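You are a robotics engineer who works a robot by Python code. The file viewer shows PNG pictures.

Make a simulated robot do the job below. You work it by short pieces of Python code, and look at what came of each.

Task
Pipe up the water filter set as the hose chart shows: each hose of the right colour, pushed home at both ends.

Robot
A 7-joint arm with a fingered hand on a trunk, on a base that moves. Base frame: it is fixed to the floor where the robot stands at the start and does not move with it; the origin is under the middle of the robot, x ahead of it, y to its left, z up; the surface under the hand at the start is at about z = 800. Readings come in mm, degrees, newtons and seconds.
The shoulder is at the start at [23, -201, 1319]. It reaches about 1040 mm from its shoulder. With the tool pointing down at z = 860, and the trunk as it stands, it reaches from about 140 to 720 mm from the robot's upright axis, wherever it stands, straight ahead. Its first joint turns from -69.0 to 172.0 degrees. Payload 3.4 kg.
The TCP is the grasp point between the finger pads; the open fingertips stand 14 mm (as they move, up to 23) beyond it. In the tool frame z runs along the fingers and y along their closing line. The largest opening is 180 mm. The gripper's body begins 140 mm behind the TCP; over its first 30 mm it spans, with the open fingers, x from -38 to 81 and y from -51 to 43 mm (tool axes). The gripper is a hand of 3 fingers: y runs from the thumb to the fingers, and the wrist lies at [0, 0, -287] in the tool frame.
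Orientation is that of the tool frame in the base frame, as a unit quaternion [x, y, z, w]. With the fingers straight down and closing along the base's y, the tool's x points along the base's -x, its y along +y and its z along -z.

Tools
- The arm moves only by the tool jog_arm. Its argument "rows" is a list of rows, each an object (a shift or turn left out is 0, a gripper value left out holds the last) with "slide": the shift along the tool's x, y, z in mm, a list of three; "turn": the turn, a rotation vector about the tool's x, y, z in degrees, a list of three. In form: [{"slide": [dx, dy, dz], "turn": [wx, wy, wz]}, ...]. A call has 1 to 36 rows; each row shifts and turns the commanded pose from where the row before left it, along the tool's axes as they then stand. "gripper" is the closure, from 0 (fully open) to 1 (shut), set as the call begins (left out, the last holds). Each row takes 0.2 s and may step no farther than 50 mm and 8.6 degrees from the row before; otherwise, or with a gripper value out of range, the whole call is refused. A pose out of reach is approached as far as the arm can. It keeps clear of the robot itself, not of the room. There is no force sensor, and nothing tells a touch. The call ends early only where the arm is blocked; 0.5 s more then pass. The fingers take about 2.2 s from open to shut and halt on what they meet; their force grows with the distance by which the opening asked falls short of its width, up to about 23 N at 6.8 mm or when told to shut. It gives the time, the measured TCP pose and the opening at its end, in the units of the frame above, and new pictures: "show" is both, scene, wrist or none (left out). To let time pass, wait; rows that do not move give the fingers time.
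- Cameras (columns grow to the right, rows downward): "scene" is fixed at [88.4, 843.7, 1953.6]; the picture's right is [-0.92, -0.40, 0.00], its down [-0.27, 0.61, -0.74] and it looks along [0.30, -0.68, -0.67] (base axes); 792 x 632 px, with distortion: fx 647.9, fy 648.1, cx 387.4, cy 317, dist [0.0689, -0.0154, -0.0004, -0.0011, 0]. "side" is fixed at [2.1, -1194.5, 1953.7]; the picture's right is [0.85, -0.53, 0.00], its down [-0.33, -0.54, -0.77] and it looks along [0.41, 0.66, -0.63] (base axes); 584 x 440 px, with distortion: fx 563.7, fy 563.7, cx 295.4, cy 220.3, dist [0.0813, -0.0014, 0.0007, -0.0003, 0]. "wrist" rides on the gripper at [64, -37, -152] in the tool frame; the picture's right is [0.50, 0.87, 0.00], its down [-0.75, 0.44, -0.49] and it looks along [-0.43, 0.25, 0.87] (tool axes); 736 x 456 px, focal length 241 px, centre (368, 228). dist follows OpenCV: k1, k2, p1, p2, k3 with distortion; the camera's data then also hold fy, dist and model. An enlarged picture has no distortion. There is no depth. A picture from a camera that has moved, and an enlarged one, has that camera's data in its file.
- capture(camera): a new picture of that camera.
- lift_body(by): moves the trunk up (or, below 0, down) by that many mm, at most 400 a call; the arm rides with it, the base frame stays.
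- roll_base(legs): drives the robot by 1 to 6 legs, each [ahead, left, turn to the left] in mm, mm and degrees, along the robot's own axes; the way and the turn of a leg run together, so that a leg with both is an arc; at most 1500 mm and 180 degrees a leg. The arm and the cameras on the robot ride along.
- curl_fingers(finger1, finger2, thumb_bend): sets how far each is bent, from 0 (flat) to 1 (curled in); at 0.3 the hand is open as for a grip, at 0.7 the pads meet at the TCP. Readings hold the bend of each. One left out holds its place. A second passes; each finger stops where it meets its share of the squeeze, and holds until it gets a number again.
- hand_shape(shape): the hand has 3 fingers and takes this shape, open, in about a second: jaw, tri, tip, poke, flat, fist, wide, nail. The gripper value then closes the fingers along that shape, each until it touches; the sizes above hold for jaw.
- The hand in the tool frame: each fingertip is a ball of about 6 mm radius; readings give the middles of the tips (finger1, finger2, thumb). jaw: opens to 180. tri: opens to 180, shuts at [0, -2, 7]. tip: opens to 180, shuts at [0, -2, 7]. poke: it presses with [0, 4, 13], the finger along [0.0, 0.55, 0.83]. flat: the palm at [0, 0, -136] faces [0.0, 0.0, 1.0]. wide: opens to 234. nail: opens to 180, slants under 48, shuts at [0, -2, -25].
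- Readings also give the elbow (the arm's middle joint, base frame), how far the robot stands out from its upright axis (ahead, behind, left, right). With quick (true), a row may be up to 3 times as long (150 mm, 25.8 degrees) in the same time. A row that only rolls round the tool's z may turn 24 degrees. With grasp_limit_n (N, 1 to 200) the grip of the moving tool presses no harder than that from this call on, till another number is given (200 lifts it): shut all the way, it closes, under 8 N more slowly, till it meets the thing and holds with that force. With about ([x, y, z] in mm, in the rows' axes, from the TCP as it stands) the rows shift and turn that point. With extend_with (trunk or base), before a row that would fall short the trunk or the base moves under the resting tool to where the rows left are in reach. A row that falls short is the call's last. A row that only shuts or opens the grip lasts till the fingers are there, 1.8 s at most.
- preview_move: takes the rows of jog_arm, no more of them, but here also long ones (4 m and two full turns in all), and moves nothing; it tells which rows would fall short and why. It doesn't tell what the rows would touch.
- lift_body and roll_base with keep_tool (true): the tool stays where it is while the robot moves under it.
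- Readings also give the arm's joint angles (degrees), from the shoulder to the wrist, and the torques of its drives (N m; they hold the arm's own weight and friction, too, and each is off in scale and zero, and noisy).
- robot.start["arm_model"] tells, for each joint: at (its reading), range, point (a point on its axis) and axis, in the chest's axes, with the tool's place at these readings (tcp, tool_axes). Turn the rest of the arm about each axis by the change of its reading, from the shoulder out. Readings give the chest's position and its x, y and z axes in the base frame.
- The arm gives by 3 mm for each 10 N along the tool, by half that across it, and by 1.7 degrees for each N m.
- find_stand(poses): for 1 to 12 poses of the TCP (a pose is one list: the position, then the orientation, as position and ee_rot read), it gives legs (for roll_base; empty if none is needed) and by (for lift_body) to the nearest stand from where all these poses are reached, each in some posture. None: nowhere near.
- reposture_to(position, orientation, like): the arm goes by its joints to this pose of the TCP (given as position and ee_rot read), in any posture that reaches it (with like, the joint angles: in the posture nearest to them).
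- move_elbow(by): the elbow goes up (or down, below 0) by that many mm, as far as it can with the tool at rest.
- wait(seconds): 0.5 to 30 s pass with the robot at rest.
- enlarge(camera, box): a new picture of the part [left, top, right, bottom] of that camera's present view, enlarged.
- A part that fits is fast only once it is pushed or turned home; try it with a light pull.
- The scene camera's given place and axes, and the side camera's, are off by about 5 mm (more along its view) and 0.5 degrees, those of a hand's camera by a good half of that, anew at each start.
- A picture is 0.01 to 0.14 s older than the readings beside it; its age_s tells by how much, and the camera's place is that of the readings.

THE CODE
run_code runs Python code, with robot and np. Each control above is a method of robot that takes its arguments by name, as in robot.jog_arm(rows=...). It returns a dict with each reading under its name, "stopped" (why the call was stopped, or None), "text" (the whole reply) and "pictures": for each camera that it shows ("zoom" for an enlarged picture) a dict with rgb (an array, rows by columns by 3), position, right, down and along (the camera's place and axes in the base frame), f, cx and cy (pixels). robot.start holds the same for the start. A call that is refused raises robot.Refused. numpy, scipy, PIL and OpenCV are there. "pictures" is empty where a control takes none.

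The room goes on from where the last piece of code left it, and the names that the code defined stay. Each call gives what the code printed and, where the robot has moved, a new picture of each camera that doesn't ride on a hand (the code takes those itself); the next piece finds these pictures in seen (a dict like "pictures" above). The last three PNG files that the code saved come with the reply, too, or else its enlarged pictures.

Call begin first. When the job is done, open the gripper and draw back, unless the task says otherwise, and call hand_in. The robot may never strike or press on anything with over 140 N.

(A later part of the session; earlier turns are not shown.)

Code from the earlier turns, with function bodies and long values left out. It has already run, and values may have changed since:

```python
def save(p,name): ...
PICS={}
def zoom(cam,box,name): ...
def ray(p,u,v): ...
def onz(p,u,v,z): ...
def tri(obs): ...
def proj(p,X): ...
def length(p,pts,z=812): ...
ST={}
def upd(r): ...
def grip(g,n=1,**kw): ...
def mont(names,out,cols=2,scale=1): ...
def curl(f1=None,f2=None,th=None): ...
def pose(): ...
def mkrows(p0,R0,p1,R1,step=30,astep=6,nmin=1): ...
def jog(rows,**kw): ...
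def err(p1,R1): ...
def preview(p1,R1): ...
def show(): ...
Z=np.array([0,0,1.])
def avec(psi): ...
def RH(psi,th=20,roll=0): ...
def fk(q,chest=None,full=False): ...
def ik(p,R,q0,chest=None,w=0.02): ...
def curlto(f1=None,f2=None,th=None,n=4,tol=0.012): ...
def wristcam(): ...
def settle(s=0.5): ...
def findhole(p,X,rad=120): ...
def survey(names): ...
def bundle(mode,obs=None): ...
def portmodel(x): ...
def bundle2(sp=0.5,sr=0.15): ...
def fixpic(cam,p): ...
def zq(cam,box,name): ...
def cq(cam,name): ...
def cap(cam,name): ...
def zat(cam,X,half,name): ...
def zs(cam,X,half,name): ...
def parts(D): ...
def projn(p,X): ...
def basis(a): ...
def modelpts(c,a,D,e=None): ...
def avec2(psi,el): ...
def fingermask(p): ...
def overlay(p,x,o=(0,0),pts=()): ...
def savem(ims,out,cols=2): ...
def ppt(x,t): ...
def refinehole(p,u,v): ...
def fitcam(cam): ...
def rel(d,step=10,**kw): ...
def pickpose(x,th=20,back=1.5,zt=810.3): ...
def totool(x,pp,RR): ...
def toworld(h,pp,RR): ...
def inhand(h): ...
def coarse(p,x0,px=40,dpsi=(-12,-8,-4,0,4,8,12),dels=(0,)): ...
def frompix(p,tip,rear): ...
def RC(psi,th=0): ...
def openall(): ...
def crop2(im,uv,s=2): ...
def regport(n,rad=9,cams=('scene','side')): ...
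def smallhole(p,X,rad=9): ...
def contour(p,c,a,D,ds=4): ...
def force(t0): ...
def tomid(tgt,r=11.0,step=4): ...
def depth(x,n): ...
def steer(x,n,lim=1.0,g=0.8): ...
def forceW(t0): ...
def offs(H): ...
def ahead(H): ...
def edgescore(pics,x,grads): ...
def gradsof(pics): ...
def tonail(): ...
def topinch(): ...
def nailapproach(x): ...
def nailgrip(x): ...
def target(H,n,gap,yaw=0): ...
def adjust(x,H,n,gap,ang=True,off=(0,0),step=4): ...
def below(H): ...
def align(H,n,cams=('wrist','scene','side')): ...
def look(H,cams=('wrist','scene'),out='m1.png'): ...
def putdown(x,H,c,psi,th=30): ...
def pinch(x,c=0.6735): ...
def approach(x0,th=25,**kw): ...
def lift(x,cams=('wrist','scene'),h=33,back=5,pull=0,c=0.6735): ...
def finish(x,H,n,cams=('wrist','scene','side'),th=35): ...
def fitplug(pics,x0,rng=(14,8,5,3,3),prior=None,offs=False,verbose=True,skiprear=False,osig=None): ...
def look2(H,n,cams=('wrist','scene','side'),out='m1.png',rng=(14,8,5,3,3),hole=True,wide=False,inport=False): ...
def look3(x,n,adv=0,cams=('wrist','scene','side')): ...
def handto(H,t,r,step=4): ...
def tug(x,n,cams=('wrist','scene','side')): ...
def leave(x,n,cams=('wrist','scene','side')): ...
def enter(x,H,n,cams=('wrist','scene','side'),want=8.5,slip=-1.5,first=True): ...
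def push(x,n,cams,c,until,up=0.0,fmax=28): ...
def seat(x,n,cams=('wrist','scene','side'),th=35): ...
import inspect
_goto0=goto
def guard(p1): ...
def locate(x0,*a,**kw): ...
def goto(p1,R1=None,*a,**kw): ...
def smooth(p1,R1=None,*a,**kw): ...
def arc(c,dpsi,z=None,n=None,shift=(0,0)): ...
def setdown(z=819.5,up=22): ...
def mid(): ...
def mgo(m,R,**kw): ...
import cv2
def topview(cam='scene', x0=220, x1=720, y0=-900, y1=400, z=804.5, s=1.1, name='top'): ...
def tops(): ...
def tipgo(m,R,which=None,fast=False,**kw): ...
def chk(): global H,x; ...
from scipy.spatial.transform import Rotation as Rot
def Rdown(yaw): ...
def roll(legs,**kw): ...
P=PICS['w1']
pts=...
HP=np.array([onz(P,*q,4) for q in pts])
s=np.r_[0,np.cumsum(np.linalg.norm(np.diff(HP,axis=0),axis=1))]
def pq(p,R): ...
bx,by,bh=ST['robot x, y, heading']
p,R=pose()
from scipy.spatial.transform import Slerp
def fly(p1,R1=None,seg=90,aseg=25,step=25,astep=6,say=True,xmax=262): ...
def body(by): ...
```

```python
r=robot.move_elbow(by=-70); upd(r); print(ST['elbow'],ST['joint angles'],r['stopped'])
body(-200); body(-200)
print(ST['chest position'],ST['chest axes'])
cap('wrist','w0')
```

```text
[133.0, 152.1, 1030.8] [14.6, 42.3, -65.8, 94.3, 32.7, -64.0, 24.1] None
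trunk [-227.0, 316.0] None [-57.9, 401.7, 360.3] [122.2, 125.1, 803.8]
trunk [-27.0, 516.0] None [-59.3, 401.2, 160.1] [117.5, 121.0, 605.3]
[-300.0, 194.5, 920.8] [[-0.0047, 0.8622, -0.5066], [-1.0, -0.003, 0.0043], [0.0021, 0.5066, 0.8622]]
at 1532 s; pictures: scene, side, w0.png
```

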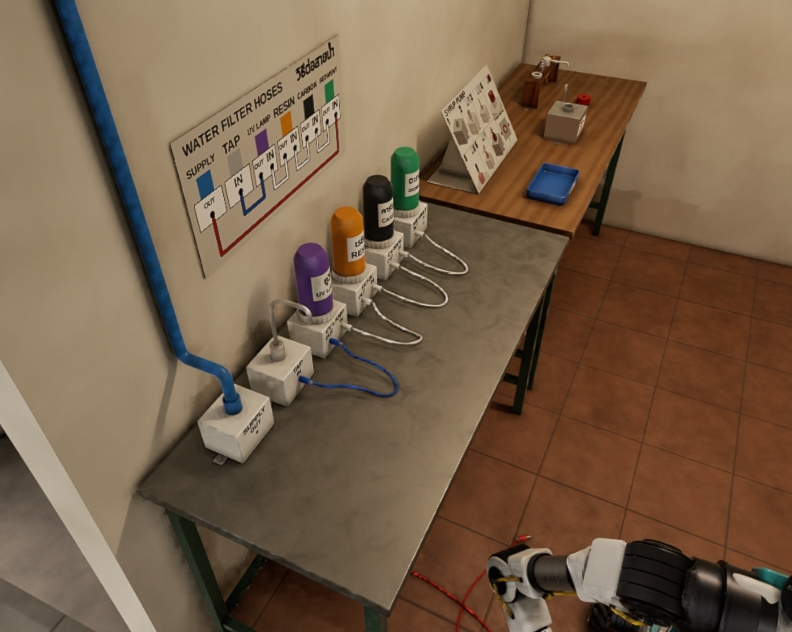

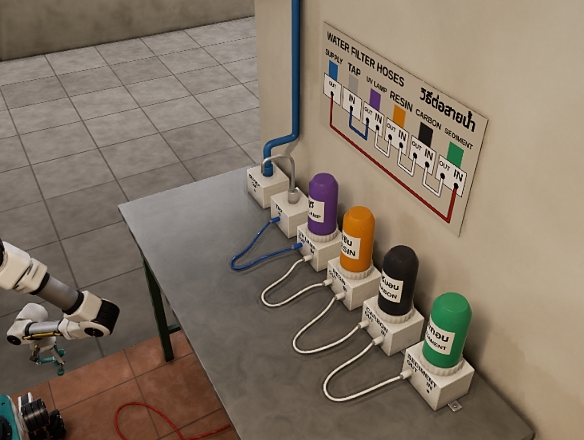

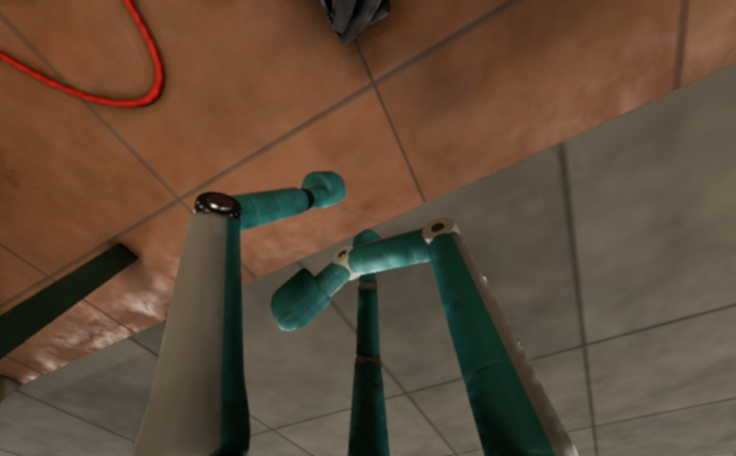

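```python
Rk=Rdown(210)
fly([60,320,160],Rk); fly([100,215,110],Rk); settle()
q=zs('wrist',[100,215,4],150,'w1'); PA=dict(PICS['w1'])
fly([170,60,110],Rk); settle()
q=zs('wrist',[220,-20,4],150,'w2'); PB=dict(PICS['w2'])
```

```text
Traceback (most recent call last):
  File "code154", line 2, in <module>
    fly([60,320,160],Rk); fly([100,215,110],Rk); settle()
    ~~~^^^^^^^^^^^^^^^^^
  File "code152", line 14, in fly
    if e[0]>170 and 690<e[2]<900 and e[1]<480: raise RuntimeError('elbow near table %s'%e)
                                               ^^^^^^^^^^^^^^^^^^^^^^^^^^^^^^^^^^^^^^^^^^^
RuntimeError: elbow near table [187.3, 75.9, 694.5]
at 1535 s; pictures: scene, side
```

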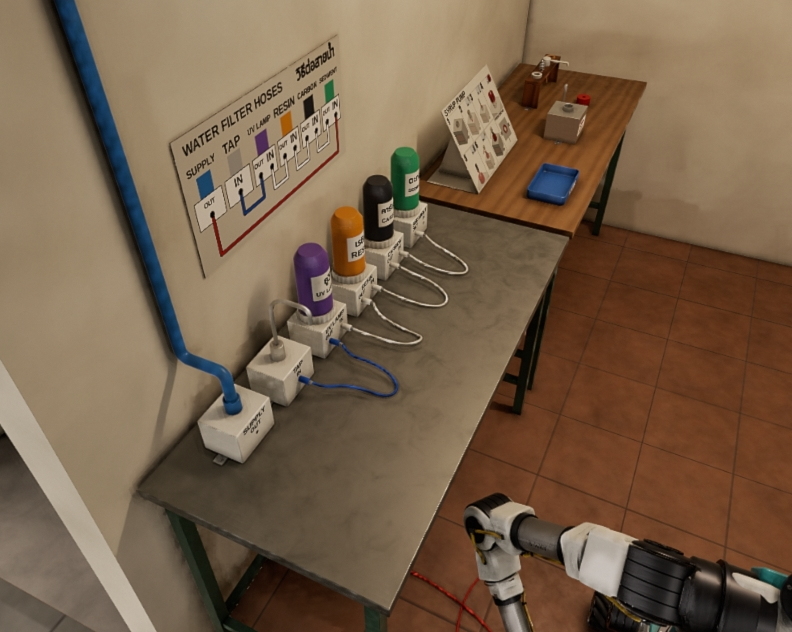

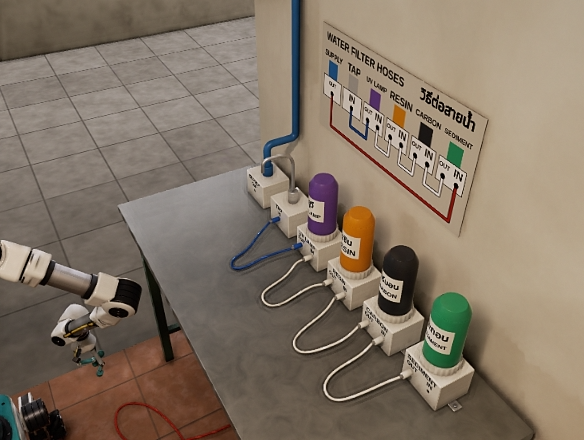

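```python
def tabledist(e):
    xe=280+e[1]*0.0437
    dx=max(xe-e[0],0); dz=max(765-e[2],e[2]-802,0); dy=max(e[1]-390,0)
    return float(np.sqrt(dx*dx+dy*dy+dz*dz))
def fly(p1,R1=None,seg=60,aseg=20,step=25,astep=6,say=True,xmax=262):
    p0,R0=pose(); p1=np.array(p1,float); R1=R0 if R1 is None else R1
    assert p1[2]>8 and (p1[2]>860 or p1[0]<xmax)
    t=preview(p1,R1)['text']
    if 'every row' not in t: raise RuntimeError('NOT IN REACH '+t[:400])
    ang=np.degrees(Rot.from_matrix(R0.T@R1).magnitude())
    n=int(max(np.linalg.norm(p1-p0)/seg,ang/aseg))+1
    S=Slerp([0,1],Rot.from_matrix([R0,R1]))
    for i in range(1,n+1):
        _goto0(p0+(p1-p0)*i/n,S(i/n).as_matrix(),step=step,astep=astep,fix=(1 if i==n else 0))
        if ST['stopped']: raise RuntimeError('stopped '+str(ST['stopped']))
        if tabledist(ST['elbow'])<120: raise RuntimeError('elbow near table %s'%ST['elbow'])
    if say: print(np.round(pose()[0]),'elbow',np.round(ST['elbow']),round(tabledist(ST['elbow'])),np.round(ST['joint angles']))
    return True
roll([[0,90,0]])
fly([40,300,150],Rk); fly([100,215,90],Rk); settle()
q=zs('wrist',[100,215,4],150,'w1'); PA=dict(PICS['w1'])
cap('wrist','w0')
```

```text
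base [-389.9, 35.8, 90.1] stopped None tcp [-21.0, 318.2, 155.2]
[ 38. 300. 149.] elbow [126.  83. 722.] 163 [-10.  56. -27. 104.  23. -43.  12.]
[101. 213.  90.] elbow [109.  61. 716.] 181 [-13.  52. -29.  87.  23. -26.   6.]
at 1546 s; pictures: scene, side, w1.png, w0.png
```

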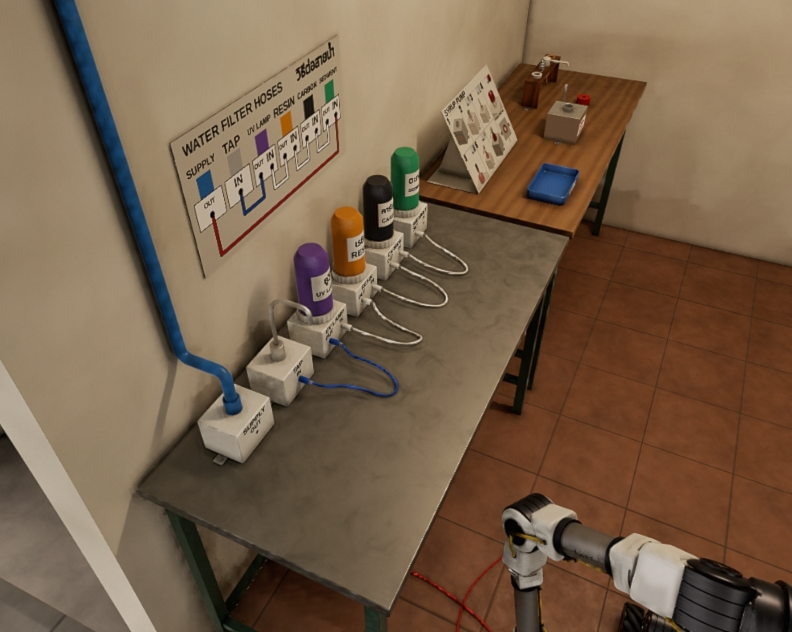

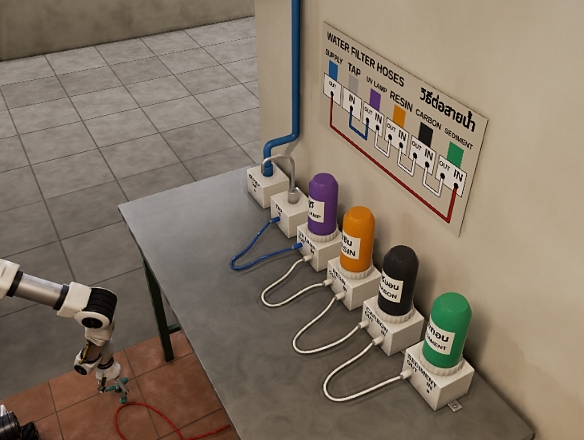

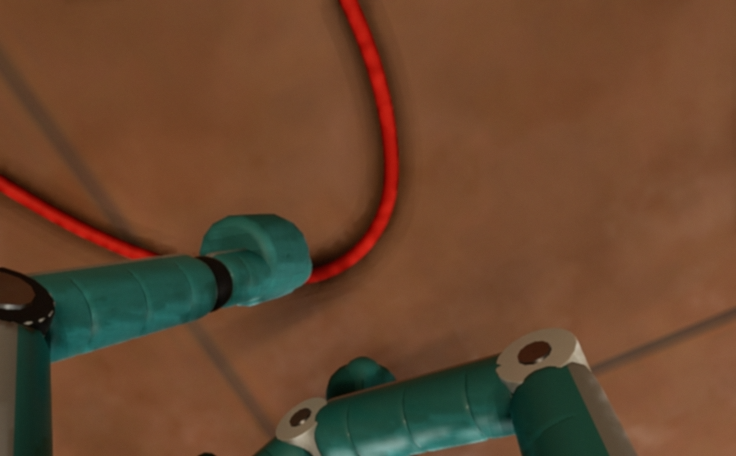

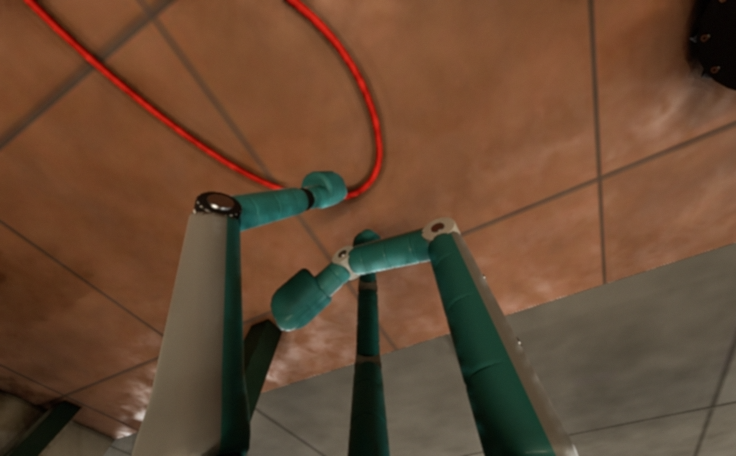

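```python
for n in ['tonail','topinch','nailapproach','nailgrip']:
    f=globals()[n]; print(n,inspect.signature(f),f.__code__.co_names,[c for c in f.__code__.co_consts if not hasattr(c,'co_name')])
upd(robot.hand_shape(shape='nail')); settle()
def redpts(P):
    im=P['rgb'].astype(int); m=((im[...,0]>2.6*im[...,1])&(im[...,0]>70)).astype(np.uint8)
    m=cv2.morphologyEx(m,cv2.MORPH_OPEN,np.ones((3,3),np.uint8))
    dt=cv2.distanceTransform(m,cv2.DIST_L2,5); dt=cv2.GaussianBlur(dt,(0,0),1.2)
    rid=(dt>2.5)&(dt>=0.9*cv2.dilate(dt,np.ones((7,7),np.uint8)))
    v,u=np.where(rid); 
    D=np.array(P['along'])[None]+((u-P['cx'])/P['f'])[:,None]*np.array(P['right'])+((v-P['cy'])/P['f'])[:,None]*np.array(P['down'])
    return np.array(P['position']),D
def atz(c,D,z): return c+D*((z-c[2])/D[:,2])[:,None]
q=zs('wrist',[115,190,4],130,'w1'); PA=dict(PICS['w1'])
fly([40,310,70],Rk); settle()
q=zs('wrist',[115,190,4],100,'w2'); PB=dict(PICS['w2'])
from scipy.spatial import cKDTree
cA,DA=redpts(PA); cB,DB=redpts(PB); print(cA,cB,len(DA),len(DB))
for tgt in ([75,180],[90,208],[110,220],[130,220],[150,210],[175,187]):
    res=[]
    for z_ in np.arange(-4,25,1.):
        a=atz(cA,DA,z_); b=atz(cB,DB,z_)
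        sel=np.linalg.norm(a[:,:2]-tgt,axis=1)<12
        if sel.sum()<3: continue
        res.append((np.mean(cKDTree(b).query(a[sel])[0]),z_,a[sel].mean(0)))
    if res: r_=min(res,key=lambda t:t[0]); print(tgt,round(r_[0],2),r_[1],np.round(r_[2],1))
```

```text
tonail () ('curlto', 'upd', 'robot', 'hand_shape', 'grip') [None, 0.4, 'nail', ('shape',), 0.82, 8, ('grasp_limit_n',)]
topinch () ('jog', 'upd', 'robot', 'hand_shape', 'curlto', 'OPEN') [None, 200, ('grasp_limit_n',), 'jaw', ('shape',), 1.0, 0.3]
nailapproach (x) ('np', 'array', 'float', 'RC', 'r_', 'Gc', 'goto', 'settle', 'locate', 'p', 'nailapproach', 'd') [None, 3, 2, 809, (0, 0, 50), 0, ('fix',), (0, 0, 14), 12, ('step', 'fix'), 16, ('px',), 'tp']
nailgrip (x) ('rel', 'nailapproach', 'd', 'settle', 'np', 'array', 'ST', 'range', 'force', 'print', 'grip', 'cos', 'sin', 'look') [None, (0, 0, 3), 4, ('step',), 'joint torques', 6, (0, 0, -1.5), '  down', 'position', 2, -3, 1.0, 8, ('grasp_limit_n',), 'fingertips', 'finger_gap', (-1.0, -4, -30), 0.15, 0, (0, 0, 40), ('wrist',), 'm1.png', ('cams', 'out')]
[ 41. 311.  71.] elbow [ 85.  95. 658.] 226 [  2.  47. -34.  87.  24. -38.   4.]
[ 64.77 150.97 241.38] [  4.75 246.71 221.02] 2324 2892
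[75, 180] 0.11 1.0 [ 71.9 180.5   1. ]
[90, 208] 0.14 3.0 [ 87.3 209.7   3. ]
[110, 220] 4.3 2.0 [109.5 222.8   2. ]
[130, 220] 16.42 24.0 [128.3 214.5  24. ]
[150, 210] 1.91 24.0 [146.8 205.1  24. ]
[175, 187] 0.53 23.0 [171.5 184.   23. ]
at 1551 s; pictures: scene, side, w1.png, w2.png
```

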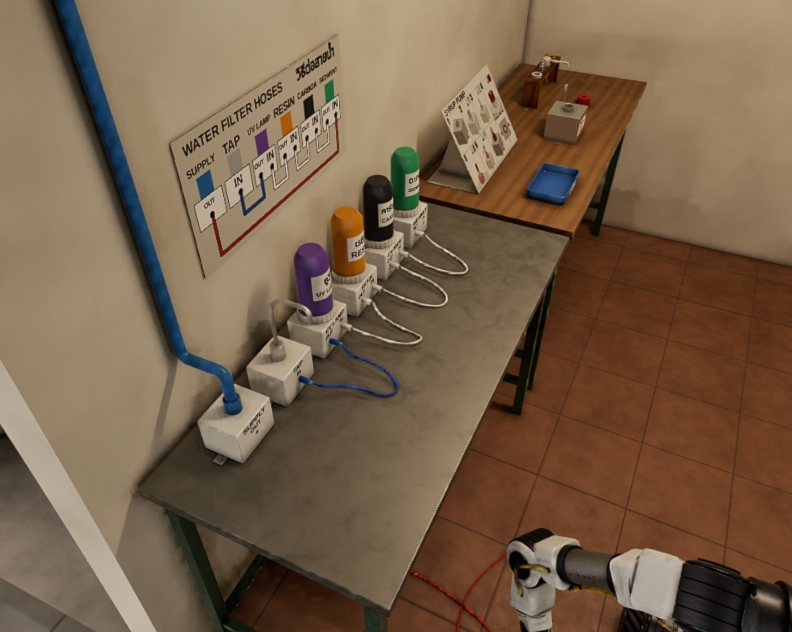

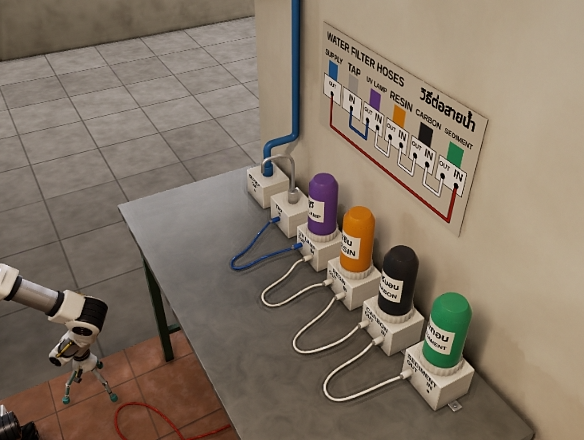

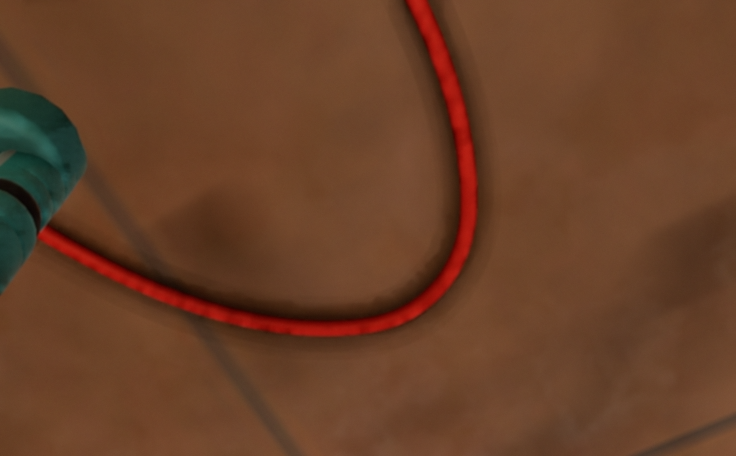

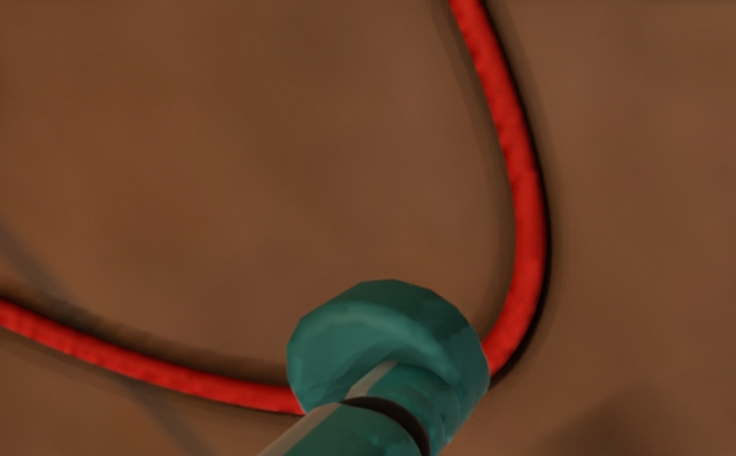

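```python
def hosept(P,near,z=3.5,rad=14):
    c,D=redpts(P); W=atz(c,D,z)
    d=np.linalg.norm(W[:,:2]-np.array(near[:2]),axis=1); q=W[d.argmin()]
    S=W[np.linalg.norm(W-q,axis=1)<rad]; u=np.linalg.svd(S[:,:2]-S[:,:2].mean(0))[2][0]
    return q,np.degrees(np.arctan2(u[1],u[0]))%180
A,ta=hosept(PA,[100,218]); print(A,ta)
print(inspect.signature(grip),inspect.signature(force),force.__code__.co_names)
Rk=Rdown(180+ta)
fly([A[0],A[1],50],Rk)
for g in (0.82,0.88):
    grip(g,grasp_limit_n=8); print(g,ST['finger_gap'],ST['fingertips'])
q=zs('wrist',A,90,'w1')
```

```text
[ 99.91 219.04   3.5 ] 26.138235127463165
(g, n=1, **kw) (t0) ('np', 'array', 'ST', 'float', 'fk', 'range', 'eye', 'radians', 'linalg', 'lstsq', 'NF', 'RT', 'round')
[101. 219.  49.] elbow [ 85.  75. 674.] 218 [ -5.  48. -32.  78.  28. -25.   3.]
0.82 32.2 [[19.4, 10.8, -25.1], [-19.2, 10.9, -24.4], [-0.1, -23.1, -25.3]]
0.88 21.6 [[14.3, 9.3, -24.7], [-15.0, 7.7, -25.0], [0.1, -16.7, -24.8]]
at 1557 s; pictures: scene, side, w1.png
```

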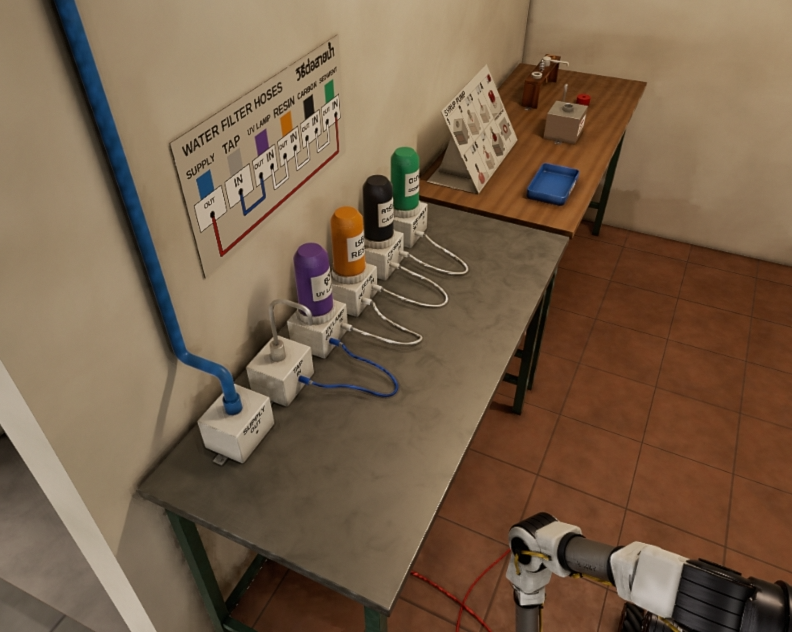

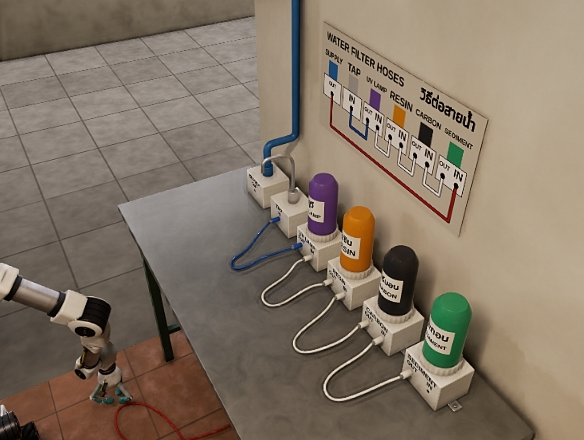

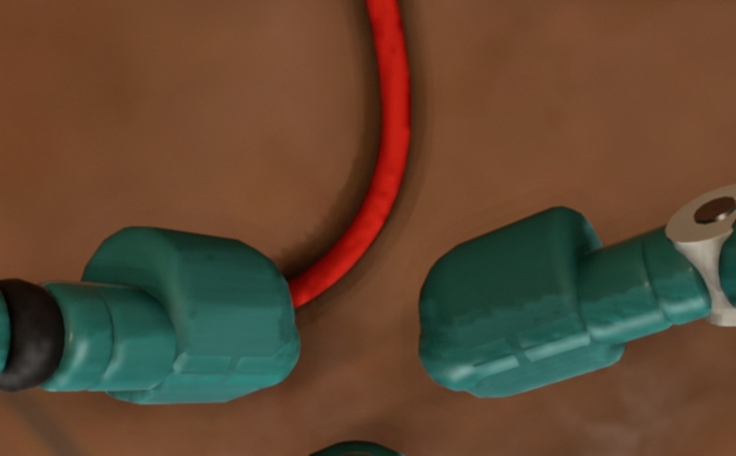

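```python
AM=robot.start['arm_model']
def armfk(q=None):
    q=np.array(ST['joint angles'] if q is None else q,float)
    Rr=np.eye(3); t=np.zeros(3); pts=[]; axs=[]
    for i in range(7):
        p=Rr@np.array(AM['point'][i])+t; a=Rr@np.array(AM['axis'][i]); a/=np.linalg.norm(a)
        pts.append(p); axs.append(a)
        Ri=Rot.from_rotvec(a*np.radians(q[i]-AM['at'][i])).as_matrix()
        Rr=Ri@Rr; t=Ri@(t-p)+p
    C=np.array(ST['chest axes']).T; c=np.array(ST['chest position'])
    return np.array([C@p+c for p in pts]),np.array([C@a for a in axs]),C@(Rr@np.array(AM['tcp'])+t)+c,C@Rr@np.array(AM['tool_axes']).T
def fw(t0):
    pts,axs,tcp,_=armfk(); J=np.array([np.cross(a,(tcp-p)/1000) for p,a in zip(pts,axs)])
    return np.round(np.linalg.lstsq(J,np.array(ST['joint torques'])-t0,rcond=None)[0],1)   # force the hand exerts, world axes
print(armfk()[2],pose()[0])
tgt=np.r_[A[:2],0]-Rk@np.array([0,-3,0.])
_goto0(np.r_[tgt[:2],-4],Rk,step=10); settle()
q=zs('wrist',A,70,'w1')
t0=np.array(ST['joint torques'])
for i in range(9):
    rel(np.array([0,0,-2.]),step=2); F=fw(t0); print(ST['position'],F,ST['fingertips'])
    if F[2]<-4.5: break
q=zs('wrist',A,70,'w2')
```

```text
[ 98.54 218.94  53.3 ] [101.4 218.7  49.2]
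[98.4, 222.8, -5.4] [ 0.1  0.6 -2.6] [[14.3, 9.3, -24.7], [-15.0, 7.7, -25.0], [0.1, -16.7, -24.8]]
[98.8, 222.4, -7.9] [-0.4  0.5 -2.2] [[14.3, 9.3, -24.7], [-15.0, 7.7, -25.0], [0.1, -16.7, -24.8]]
[98.3, 222.8, -8.6] [-0.2  0.5 -1.4] [[14.3, 9.3, -24.7], [-15.0, 7.7, -25.0], [0.1, -16.7, -24.8]]
[98.4, 221.5, -12.3] [-0.1  0.9 -3.8] [[14.3, 9.3, -24.7], [-15.0, 7.7, -25.0], [0.1, -16.7, -24.8]]
[97.8, 222.2, -13.7] [ 0.3  0.9 -4.4] [[14.3, 9.3, -24.7], [-15.0, 7.7, -25.0], [0.1, -16.7, -24.8]]
[98.2, 221.2, -14.9] [-0.1  0.7 -3.8] [[14.3, 9.3, -24.7], [-15.0, 7.7, -25.0], [0.1, -16.7, -24.8]]
[98.3, 222.5, -17.3] [ 0.9  1.3 -7.6] [[14.3, 9.3, -24.7], [-15.0, 7.7, -25.0], [0.1, -16.7, -24.8]]
at 1565 s; pictures: scene, side, w1.png, w2.png
```

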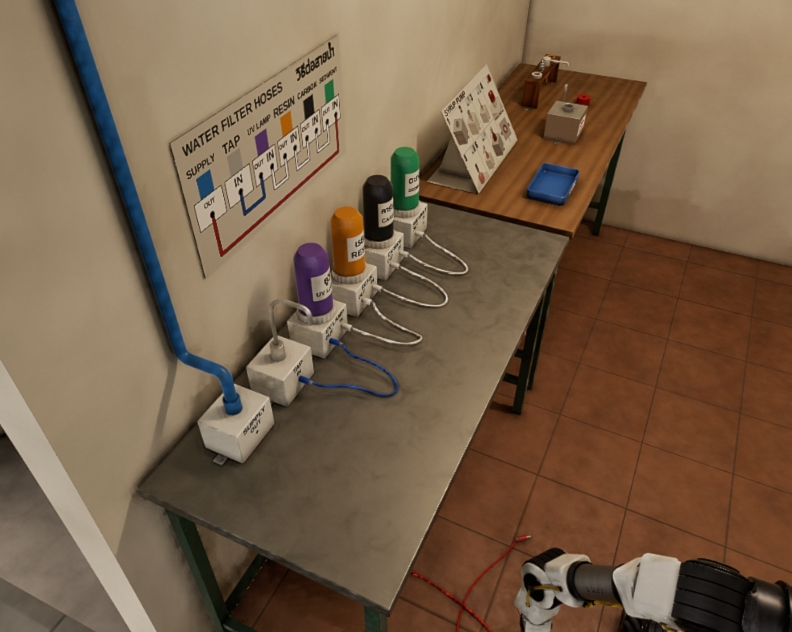

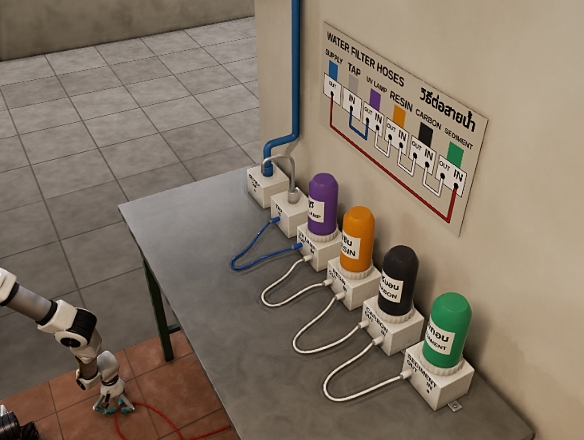

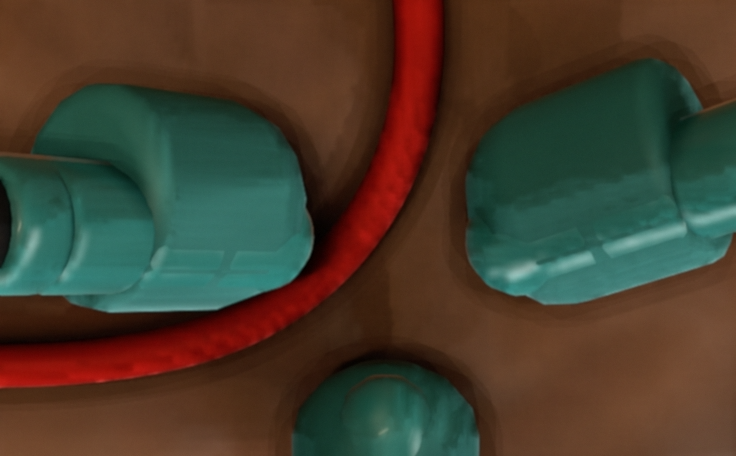

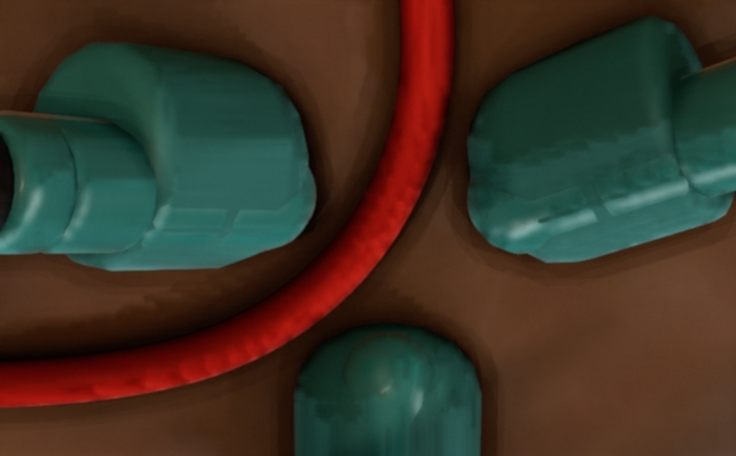

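```python
rel(np.array([0,0,-2.]),step=2); print(ST['position'],fw(t0),ST['fingertips'])
grip(1.0,grasp_limit_n=5); print(ST['finger_gap'],ST['fingertips'],fw(t0))
q=zs('wrist',A,70,'w1')
rel(Z*40,step=5); settle(); print(ST['finger_gap'],ST['fingertips'])
q=zs('wrist',A+Z*40,70,'w2')
q=zs('side',A+Z*30,30,'p3')
```

```text
[98.5, 222.4, -18.8] [ 1.6  2.1 -7.7] [[14.3, 9.3, -24.7], [-15.0, 7.7, -25.0], [-0.3, -15.7, -25.2]]
5.7 [[8.0, 4.9, -23.4], [-7.8, 4.3, -24.2], [-0.9, -10.1, -24.8]] [-0.4  2.8 -6.9]
3.2 [[7.1, 3.2, -24.2], [-6.2, 3.7, -24.0], [0.5, -8.7, -25.0]]
at 1573 s; pictures: scene, side, w1.png, w2.png, p3.png
```

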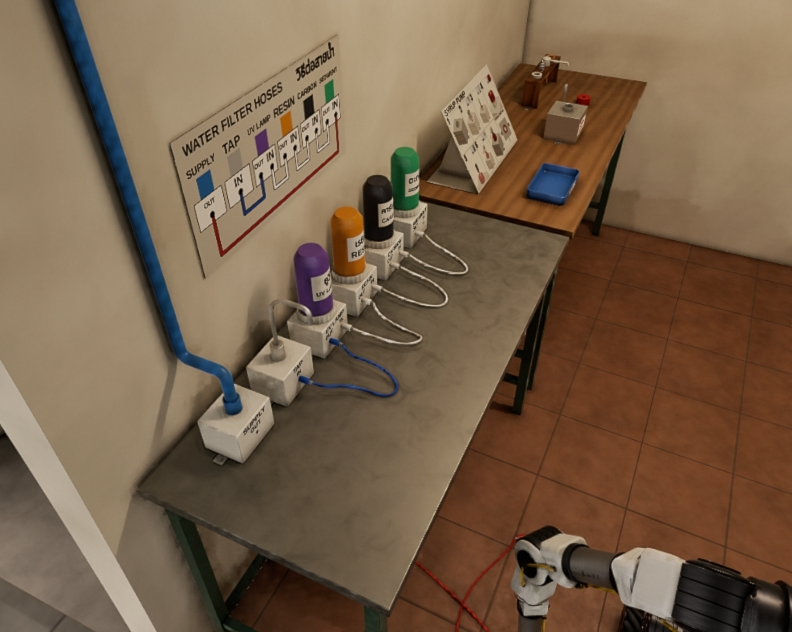

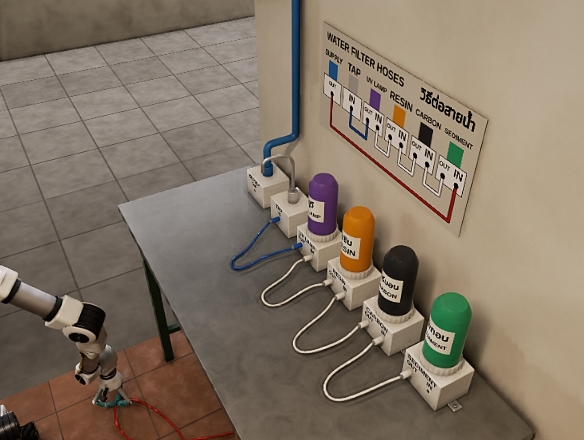

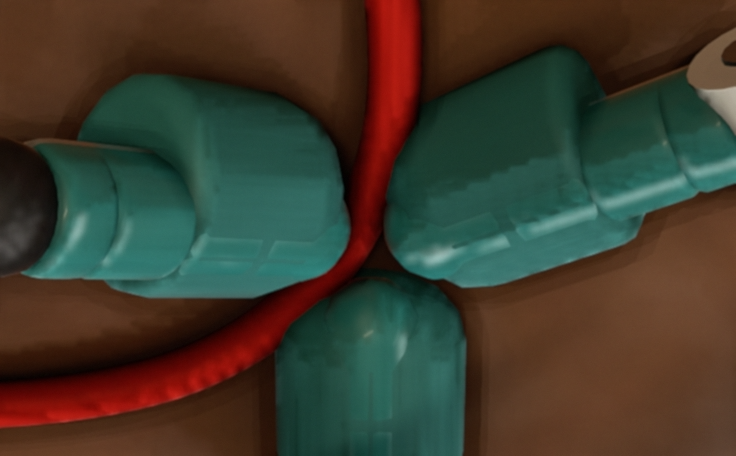

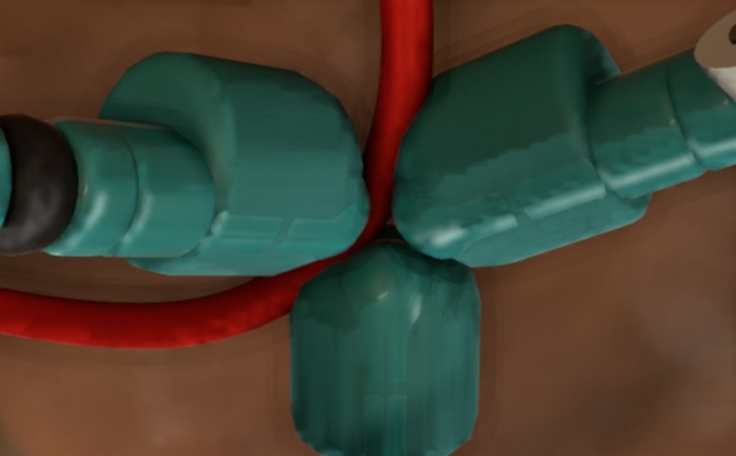

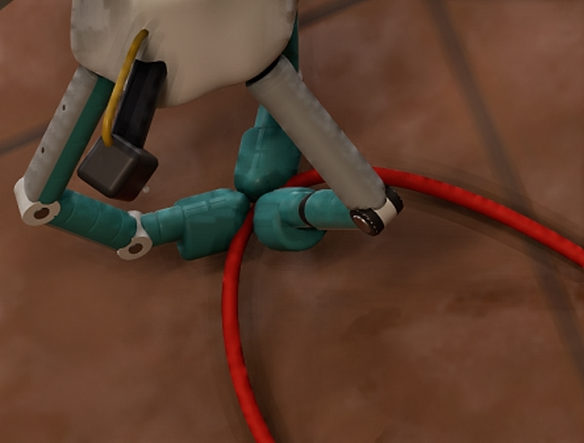

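```python
rel(-Z*36,step=6)
grip(0.86,grasp_limit_n=8)
rel(Z*110,step=15)
roll([[-220,-35,0]])
Rk=Rdown(165)
fly([200,-25,70],Rk); settle()
q=zs('wrist',[235,-35,8],110,'w1'); PA=dict(PICS['w1'])
q=zs('scene',[235,-35,8],40,'p2')
```

```text
base [-352.1, -179.7, 90.0] stopped None tcp [134.9, 0.4, 94.6]
[199. -27.  69.] elbow [ 123. -171.  690.] 167 [-12.  47. -18.  77.  43. -25.  22.]
at 1586 s; pictures: scene, side, w1.png, p2.png
```

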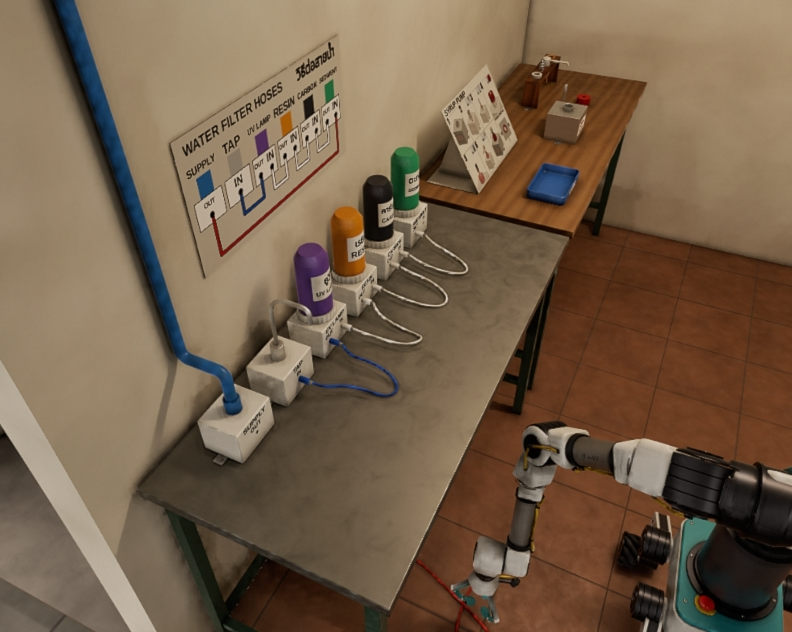

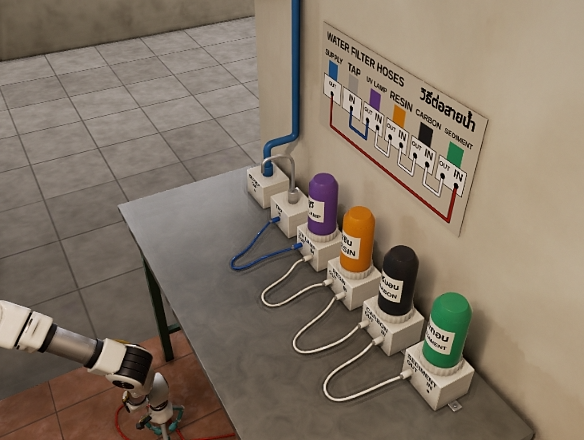

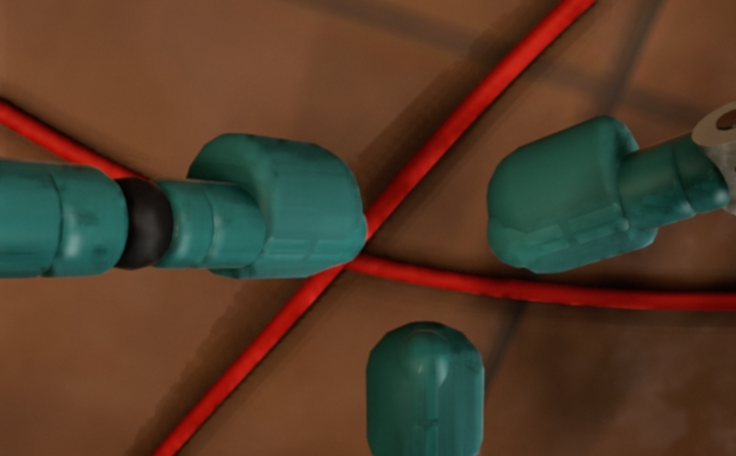

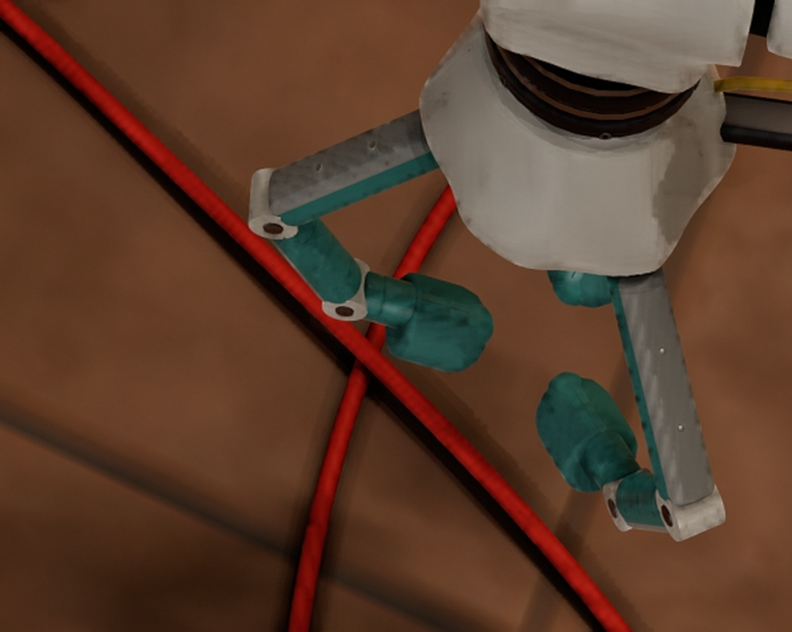

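```python
X0=onz(PA,352,256,8); X1=onz(PA,540,48,9); print(X0,X1)
u=(X1-X0)/np.linalg.norm(X1-X0)
A,ta=hosept(PA,X0+u*46,z=9); print(A,ta)
Rk=Rdown(ta)
tgt=np.r_[A[:2],0]-Rk@np.array([0,-3,0.])
grip(0.87,grasp_limit_n=8)
fly([tgt[0],tgt[1],15],Rk)
_goto0(np.r_[tgt[:2],-2],Rk,step=8); settle()
q=zs('wrist',A,80,'w1')
t0=np.array(ST['joint torques'])
for i in range(10):
    rel(np.array([0,0,-2.]),step=2); F=fw(t0); print(ST['position'],F)
    if F[2]<-6.5 or ST['position'][2]<-18.5: break
print(ST['fingertips'])
q=zs('wrist',A,80,'w2')
```

```text
[245.98 -37.01   8.  ] [172.25  -3.35   9.  ]
[202.83 -20.41   9.  ] 155.63962122479256
[203. -16.  15.] elbow [  96. -134.  636.] 220 [  1.  41. -23.  61.  52. -24.  18.]
[204.8, -17.4, -3.5] [ 0.8  0.4 -4.5]
[205.2, -17.4, -6.1] [ 0.6  0.3 -3.7]
[204.9, -16.2, -7.9] [ 0.4  0.2 -3.9]
[204.3, -17.2, -9.7] [ 0.8  0.4 -4.7]
[204.3, -17.4, -12.8] [ 1.5  0.4 -5.5]
[203.4, -16.3, -13.6] [ 2.4  0.9 -8.1]
[[14.2, 9.2, -24.6], [-15.2, 9.9, -24.9], [-0.3, -18.0, -24.7]]
at 1595 s; pictures: scene, side, w1.png, w2.png
```

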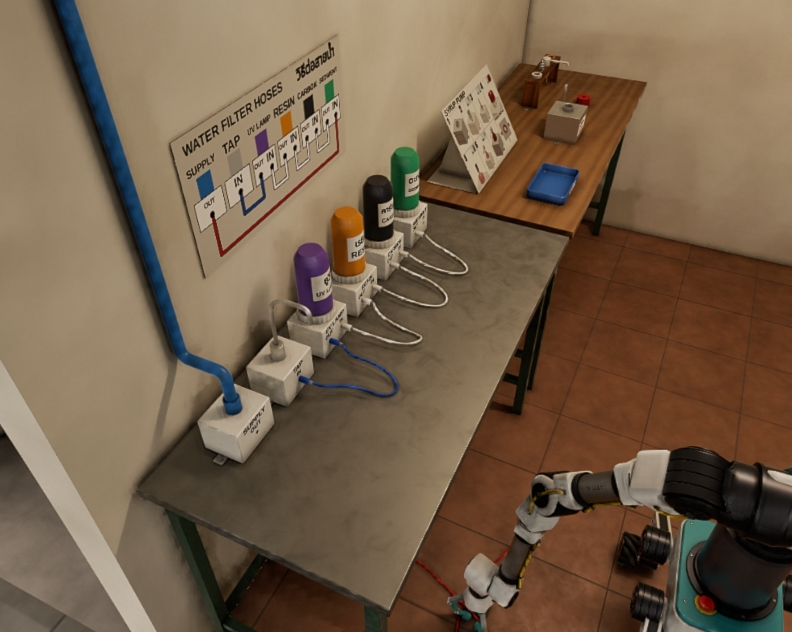

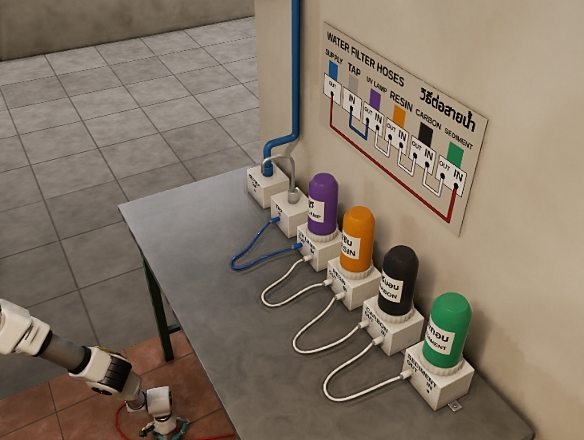

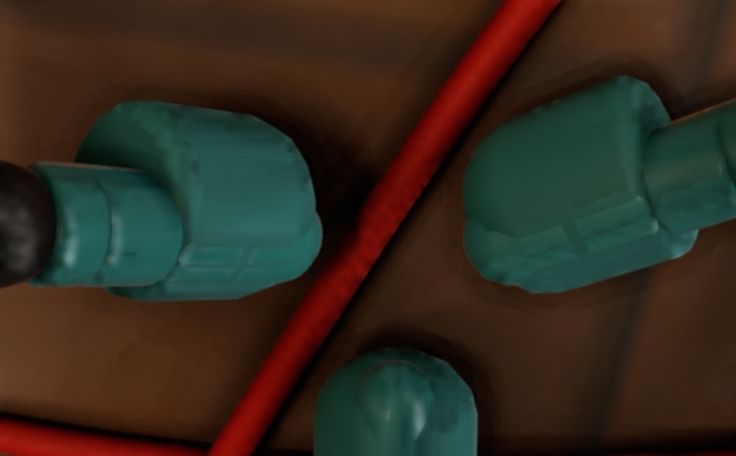

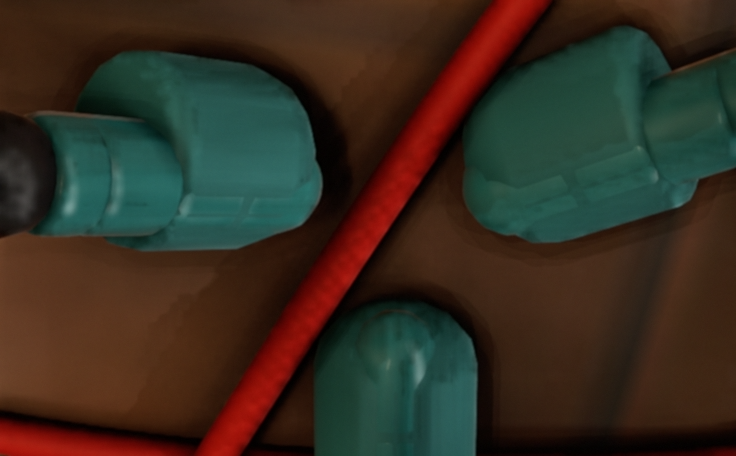

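```python
for i in range(4):
    rel(np.array([0,0,-1.7]),step=2); F=fw(t0); print(ST['position'],F,ST['fingertips'])
    if F[2]<-13 or ST['position'][2]<-18.6: break
grip(1.0,grasp_limit_n=8); print(ST['finger_gap'],ST['fingertips'],fw(t0))
q=zs('wrist',A,70,'w1')
rel(Z*25,step=5); settle(); print(ST['finger_gap'],ST['fingertips'])
q=zs('wrist',A+Z*25,70,'w2')
q=zs('scene',A+Z*20,25,'p3')
```

```text
[204.2, -15.9, -15.8] [ 2.   0.4 -7.2] [[14.2, 9.2, -24.6], [-15.2, 9.9, -24.9], [-0.3, -18.0, -24.7]]
[204.3, -16.9, -17.1] [ 2.   0.6 -8. ] [[14.2, 9.2, -24.6], [-15.2, 9.9, -24.9], [-0.3, -18.0, -24.7]]
[205.2, -16.3, -19.1] [  4.2   1.4 -15.5] [[14.2, 9.2, -24.6], [-15.2, 9.9, -24.9], [0.1, -18.3, -25.3]]
9.2 [[8.4, 5.6, -23.7], [-8.1, 5.7, -24.1], [0.5, -11.7, -25.2]] [ 2.   2.9 -6.7]
6.1 [[4.8, 3.7, -24.3], [-4.8, 3.3, -25.1], [-0.3, -10.7, -25.9]]
at 1599 s; pictures: scene, side, w1.png, w2.png, p3.png
```

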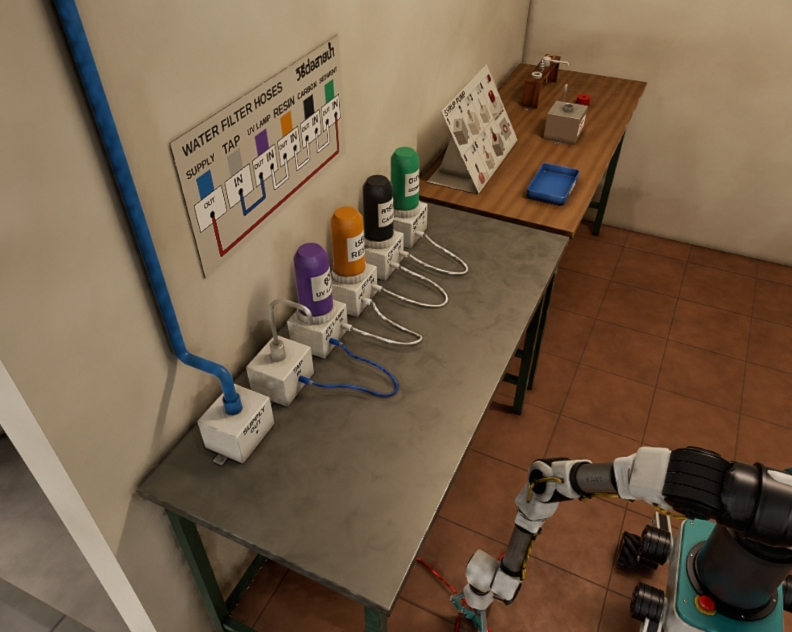

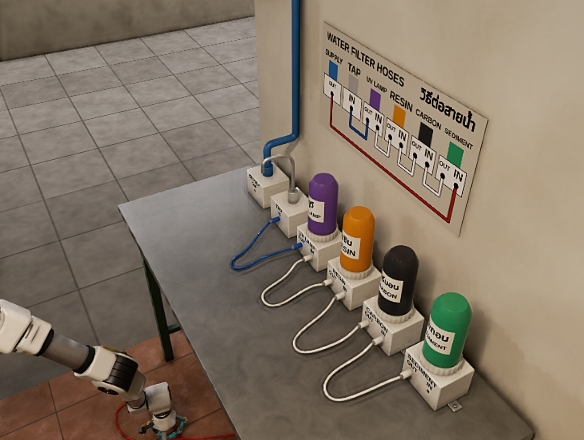

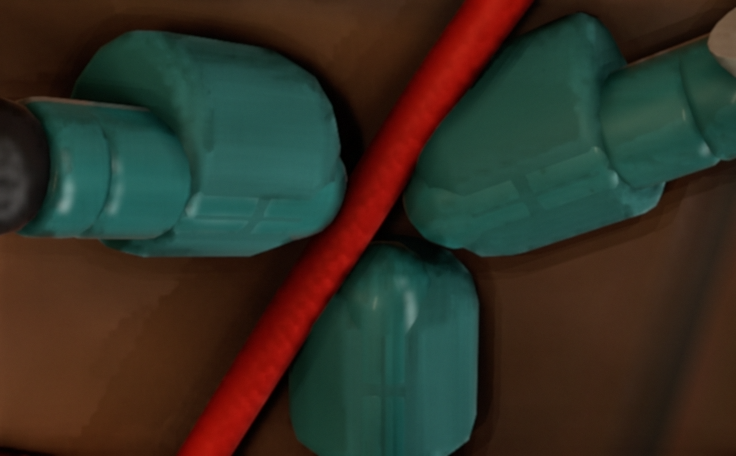

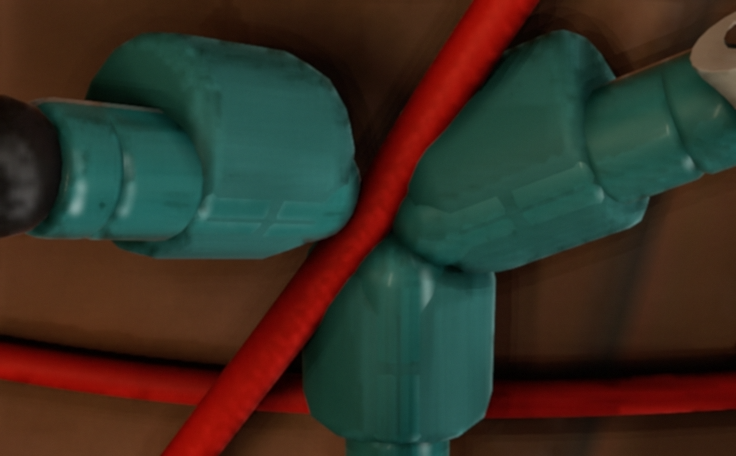

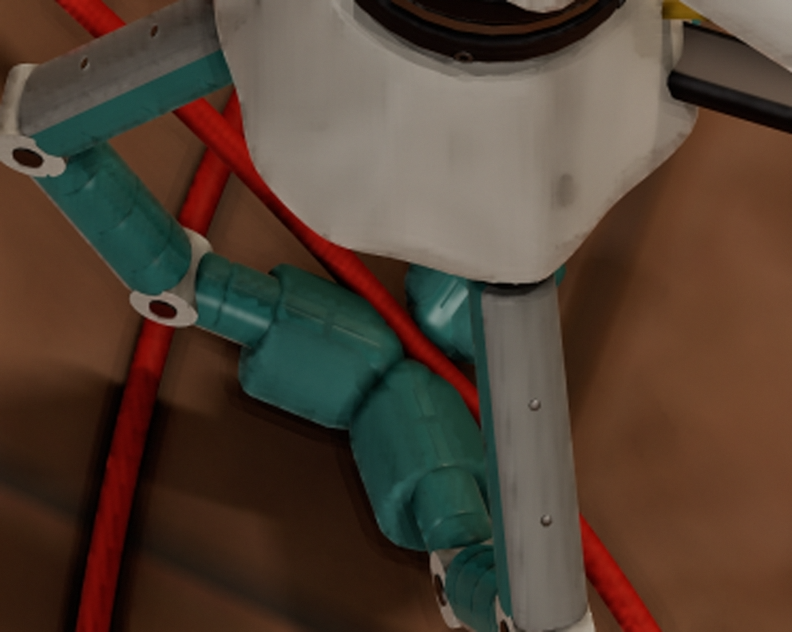

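```python
for lim in (14,200):
    grip(1.0,grasp_limit_n=lim); settle(1.5); print(lim,ST['finger_gap'],ST['fingertips'])
q=zs('wrist',A+Z*25,70,'w2')
q=zs('scene',A+Z*20,25,'p3')
```

```text
14 5.2 [[4.0, 5.0, -24.9], [-4.2, 3.6, -25.9], [0.0, -10.7, -26.2]]
200 4.8 [[3.9, 3.7, -25.8], [-3.0, 4.7, -25.9], [0.6, -10.4, -27.5]]
at 1604 s; pictures: scene, side, w2.png, p3.png
```

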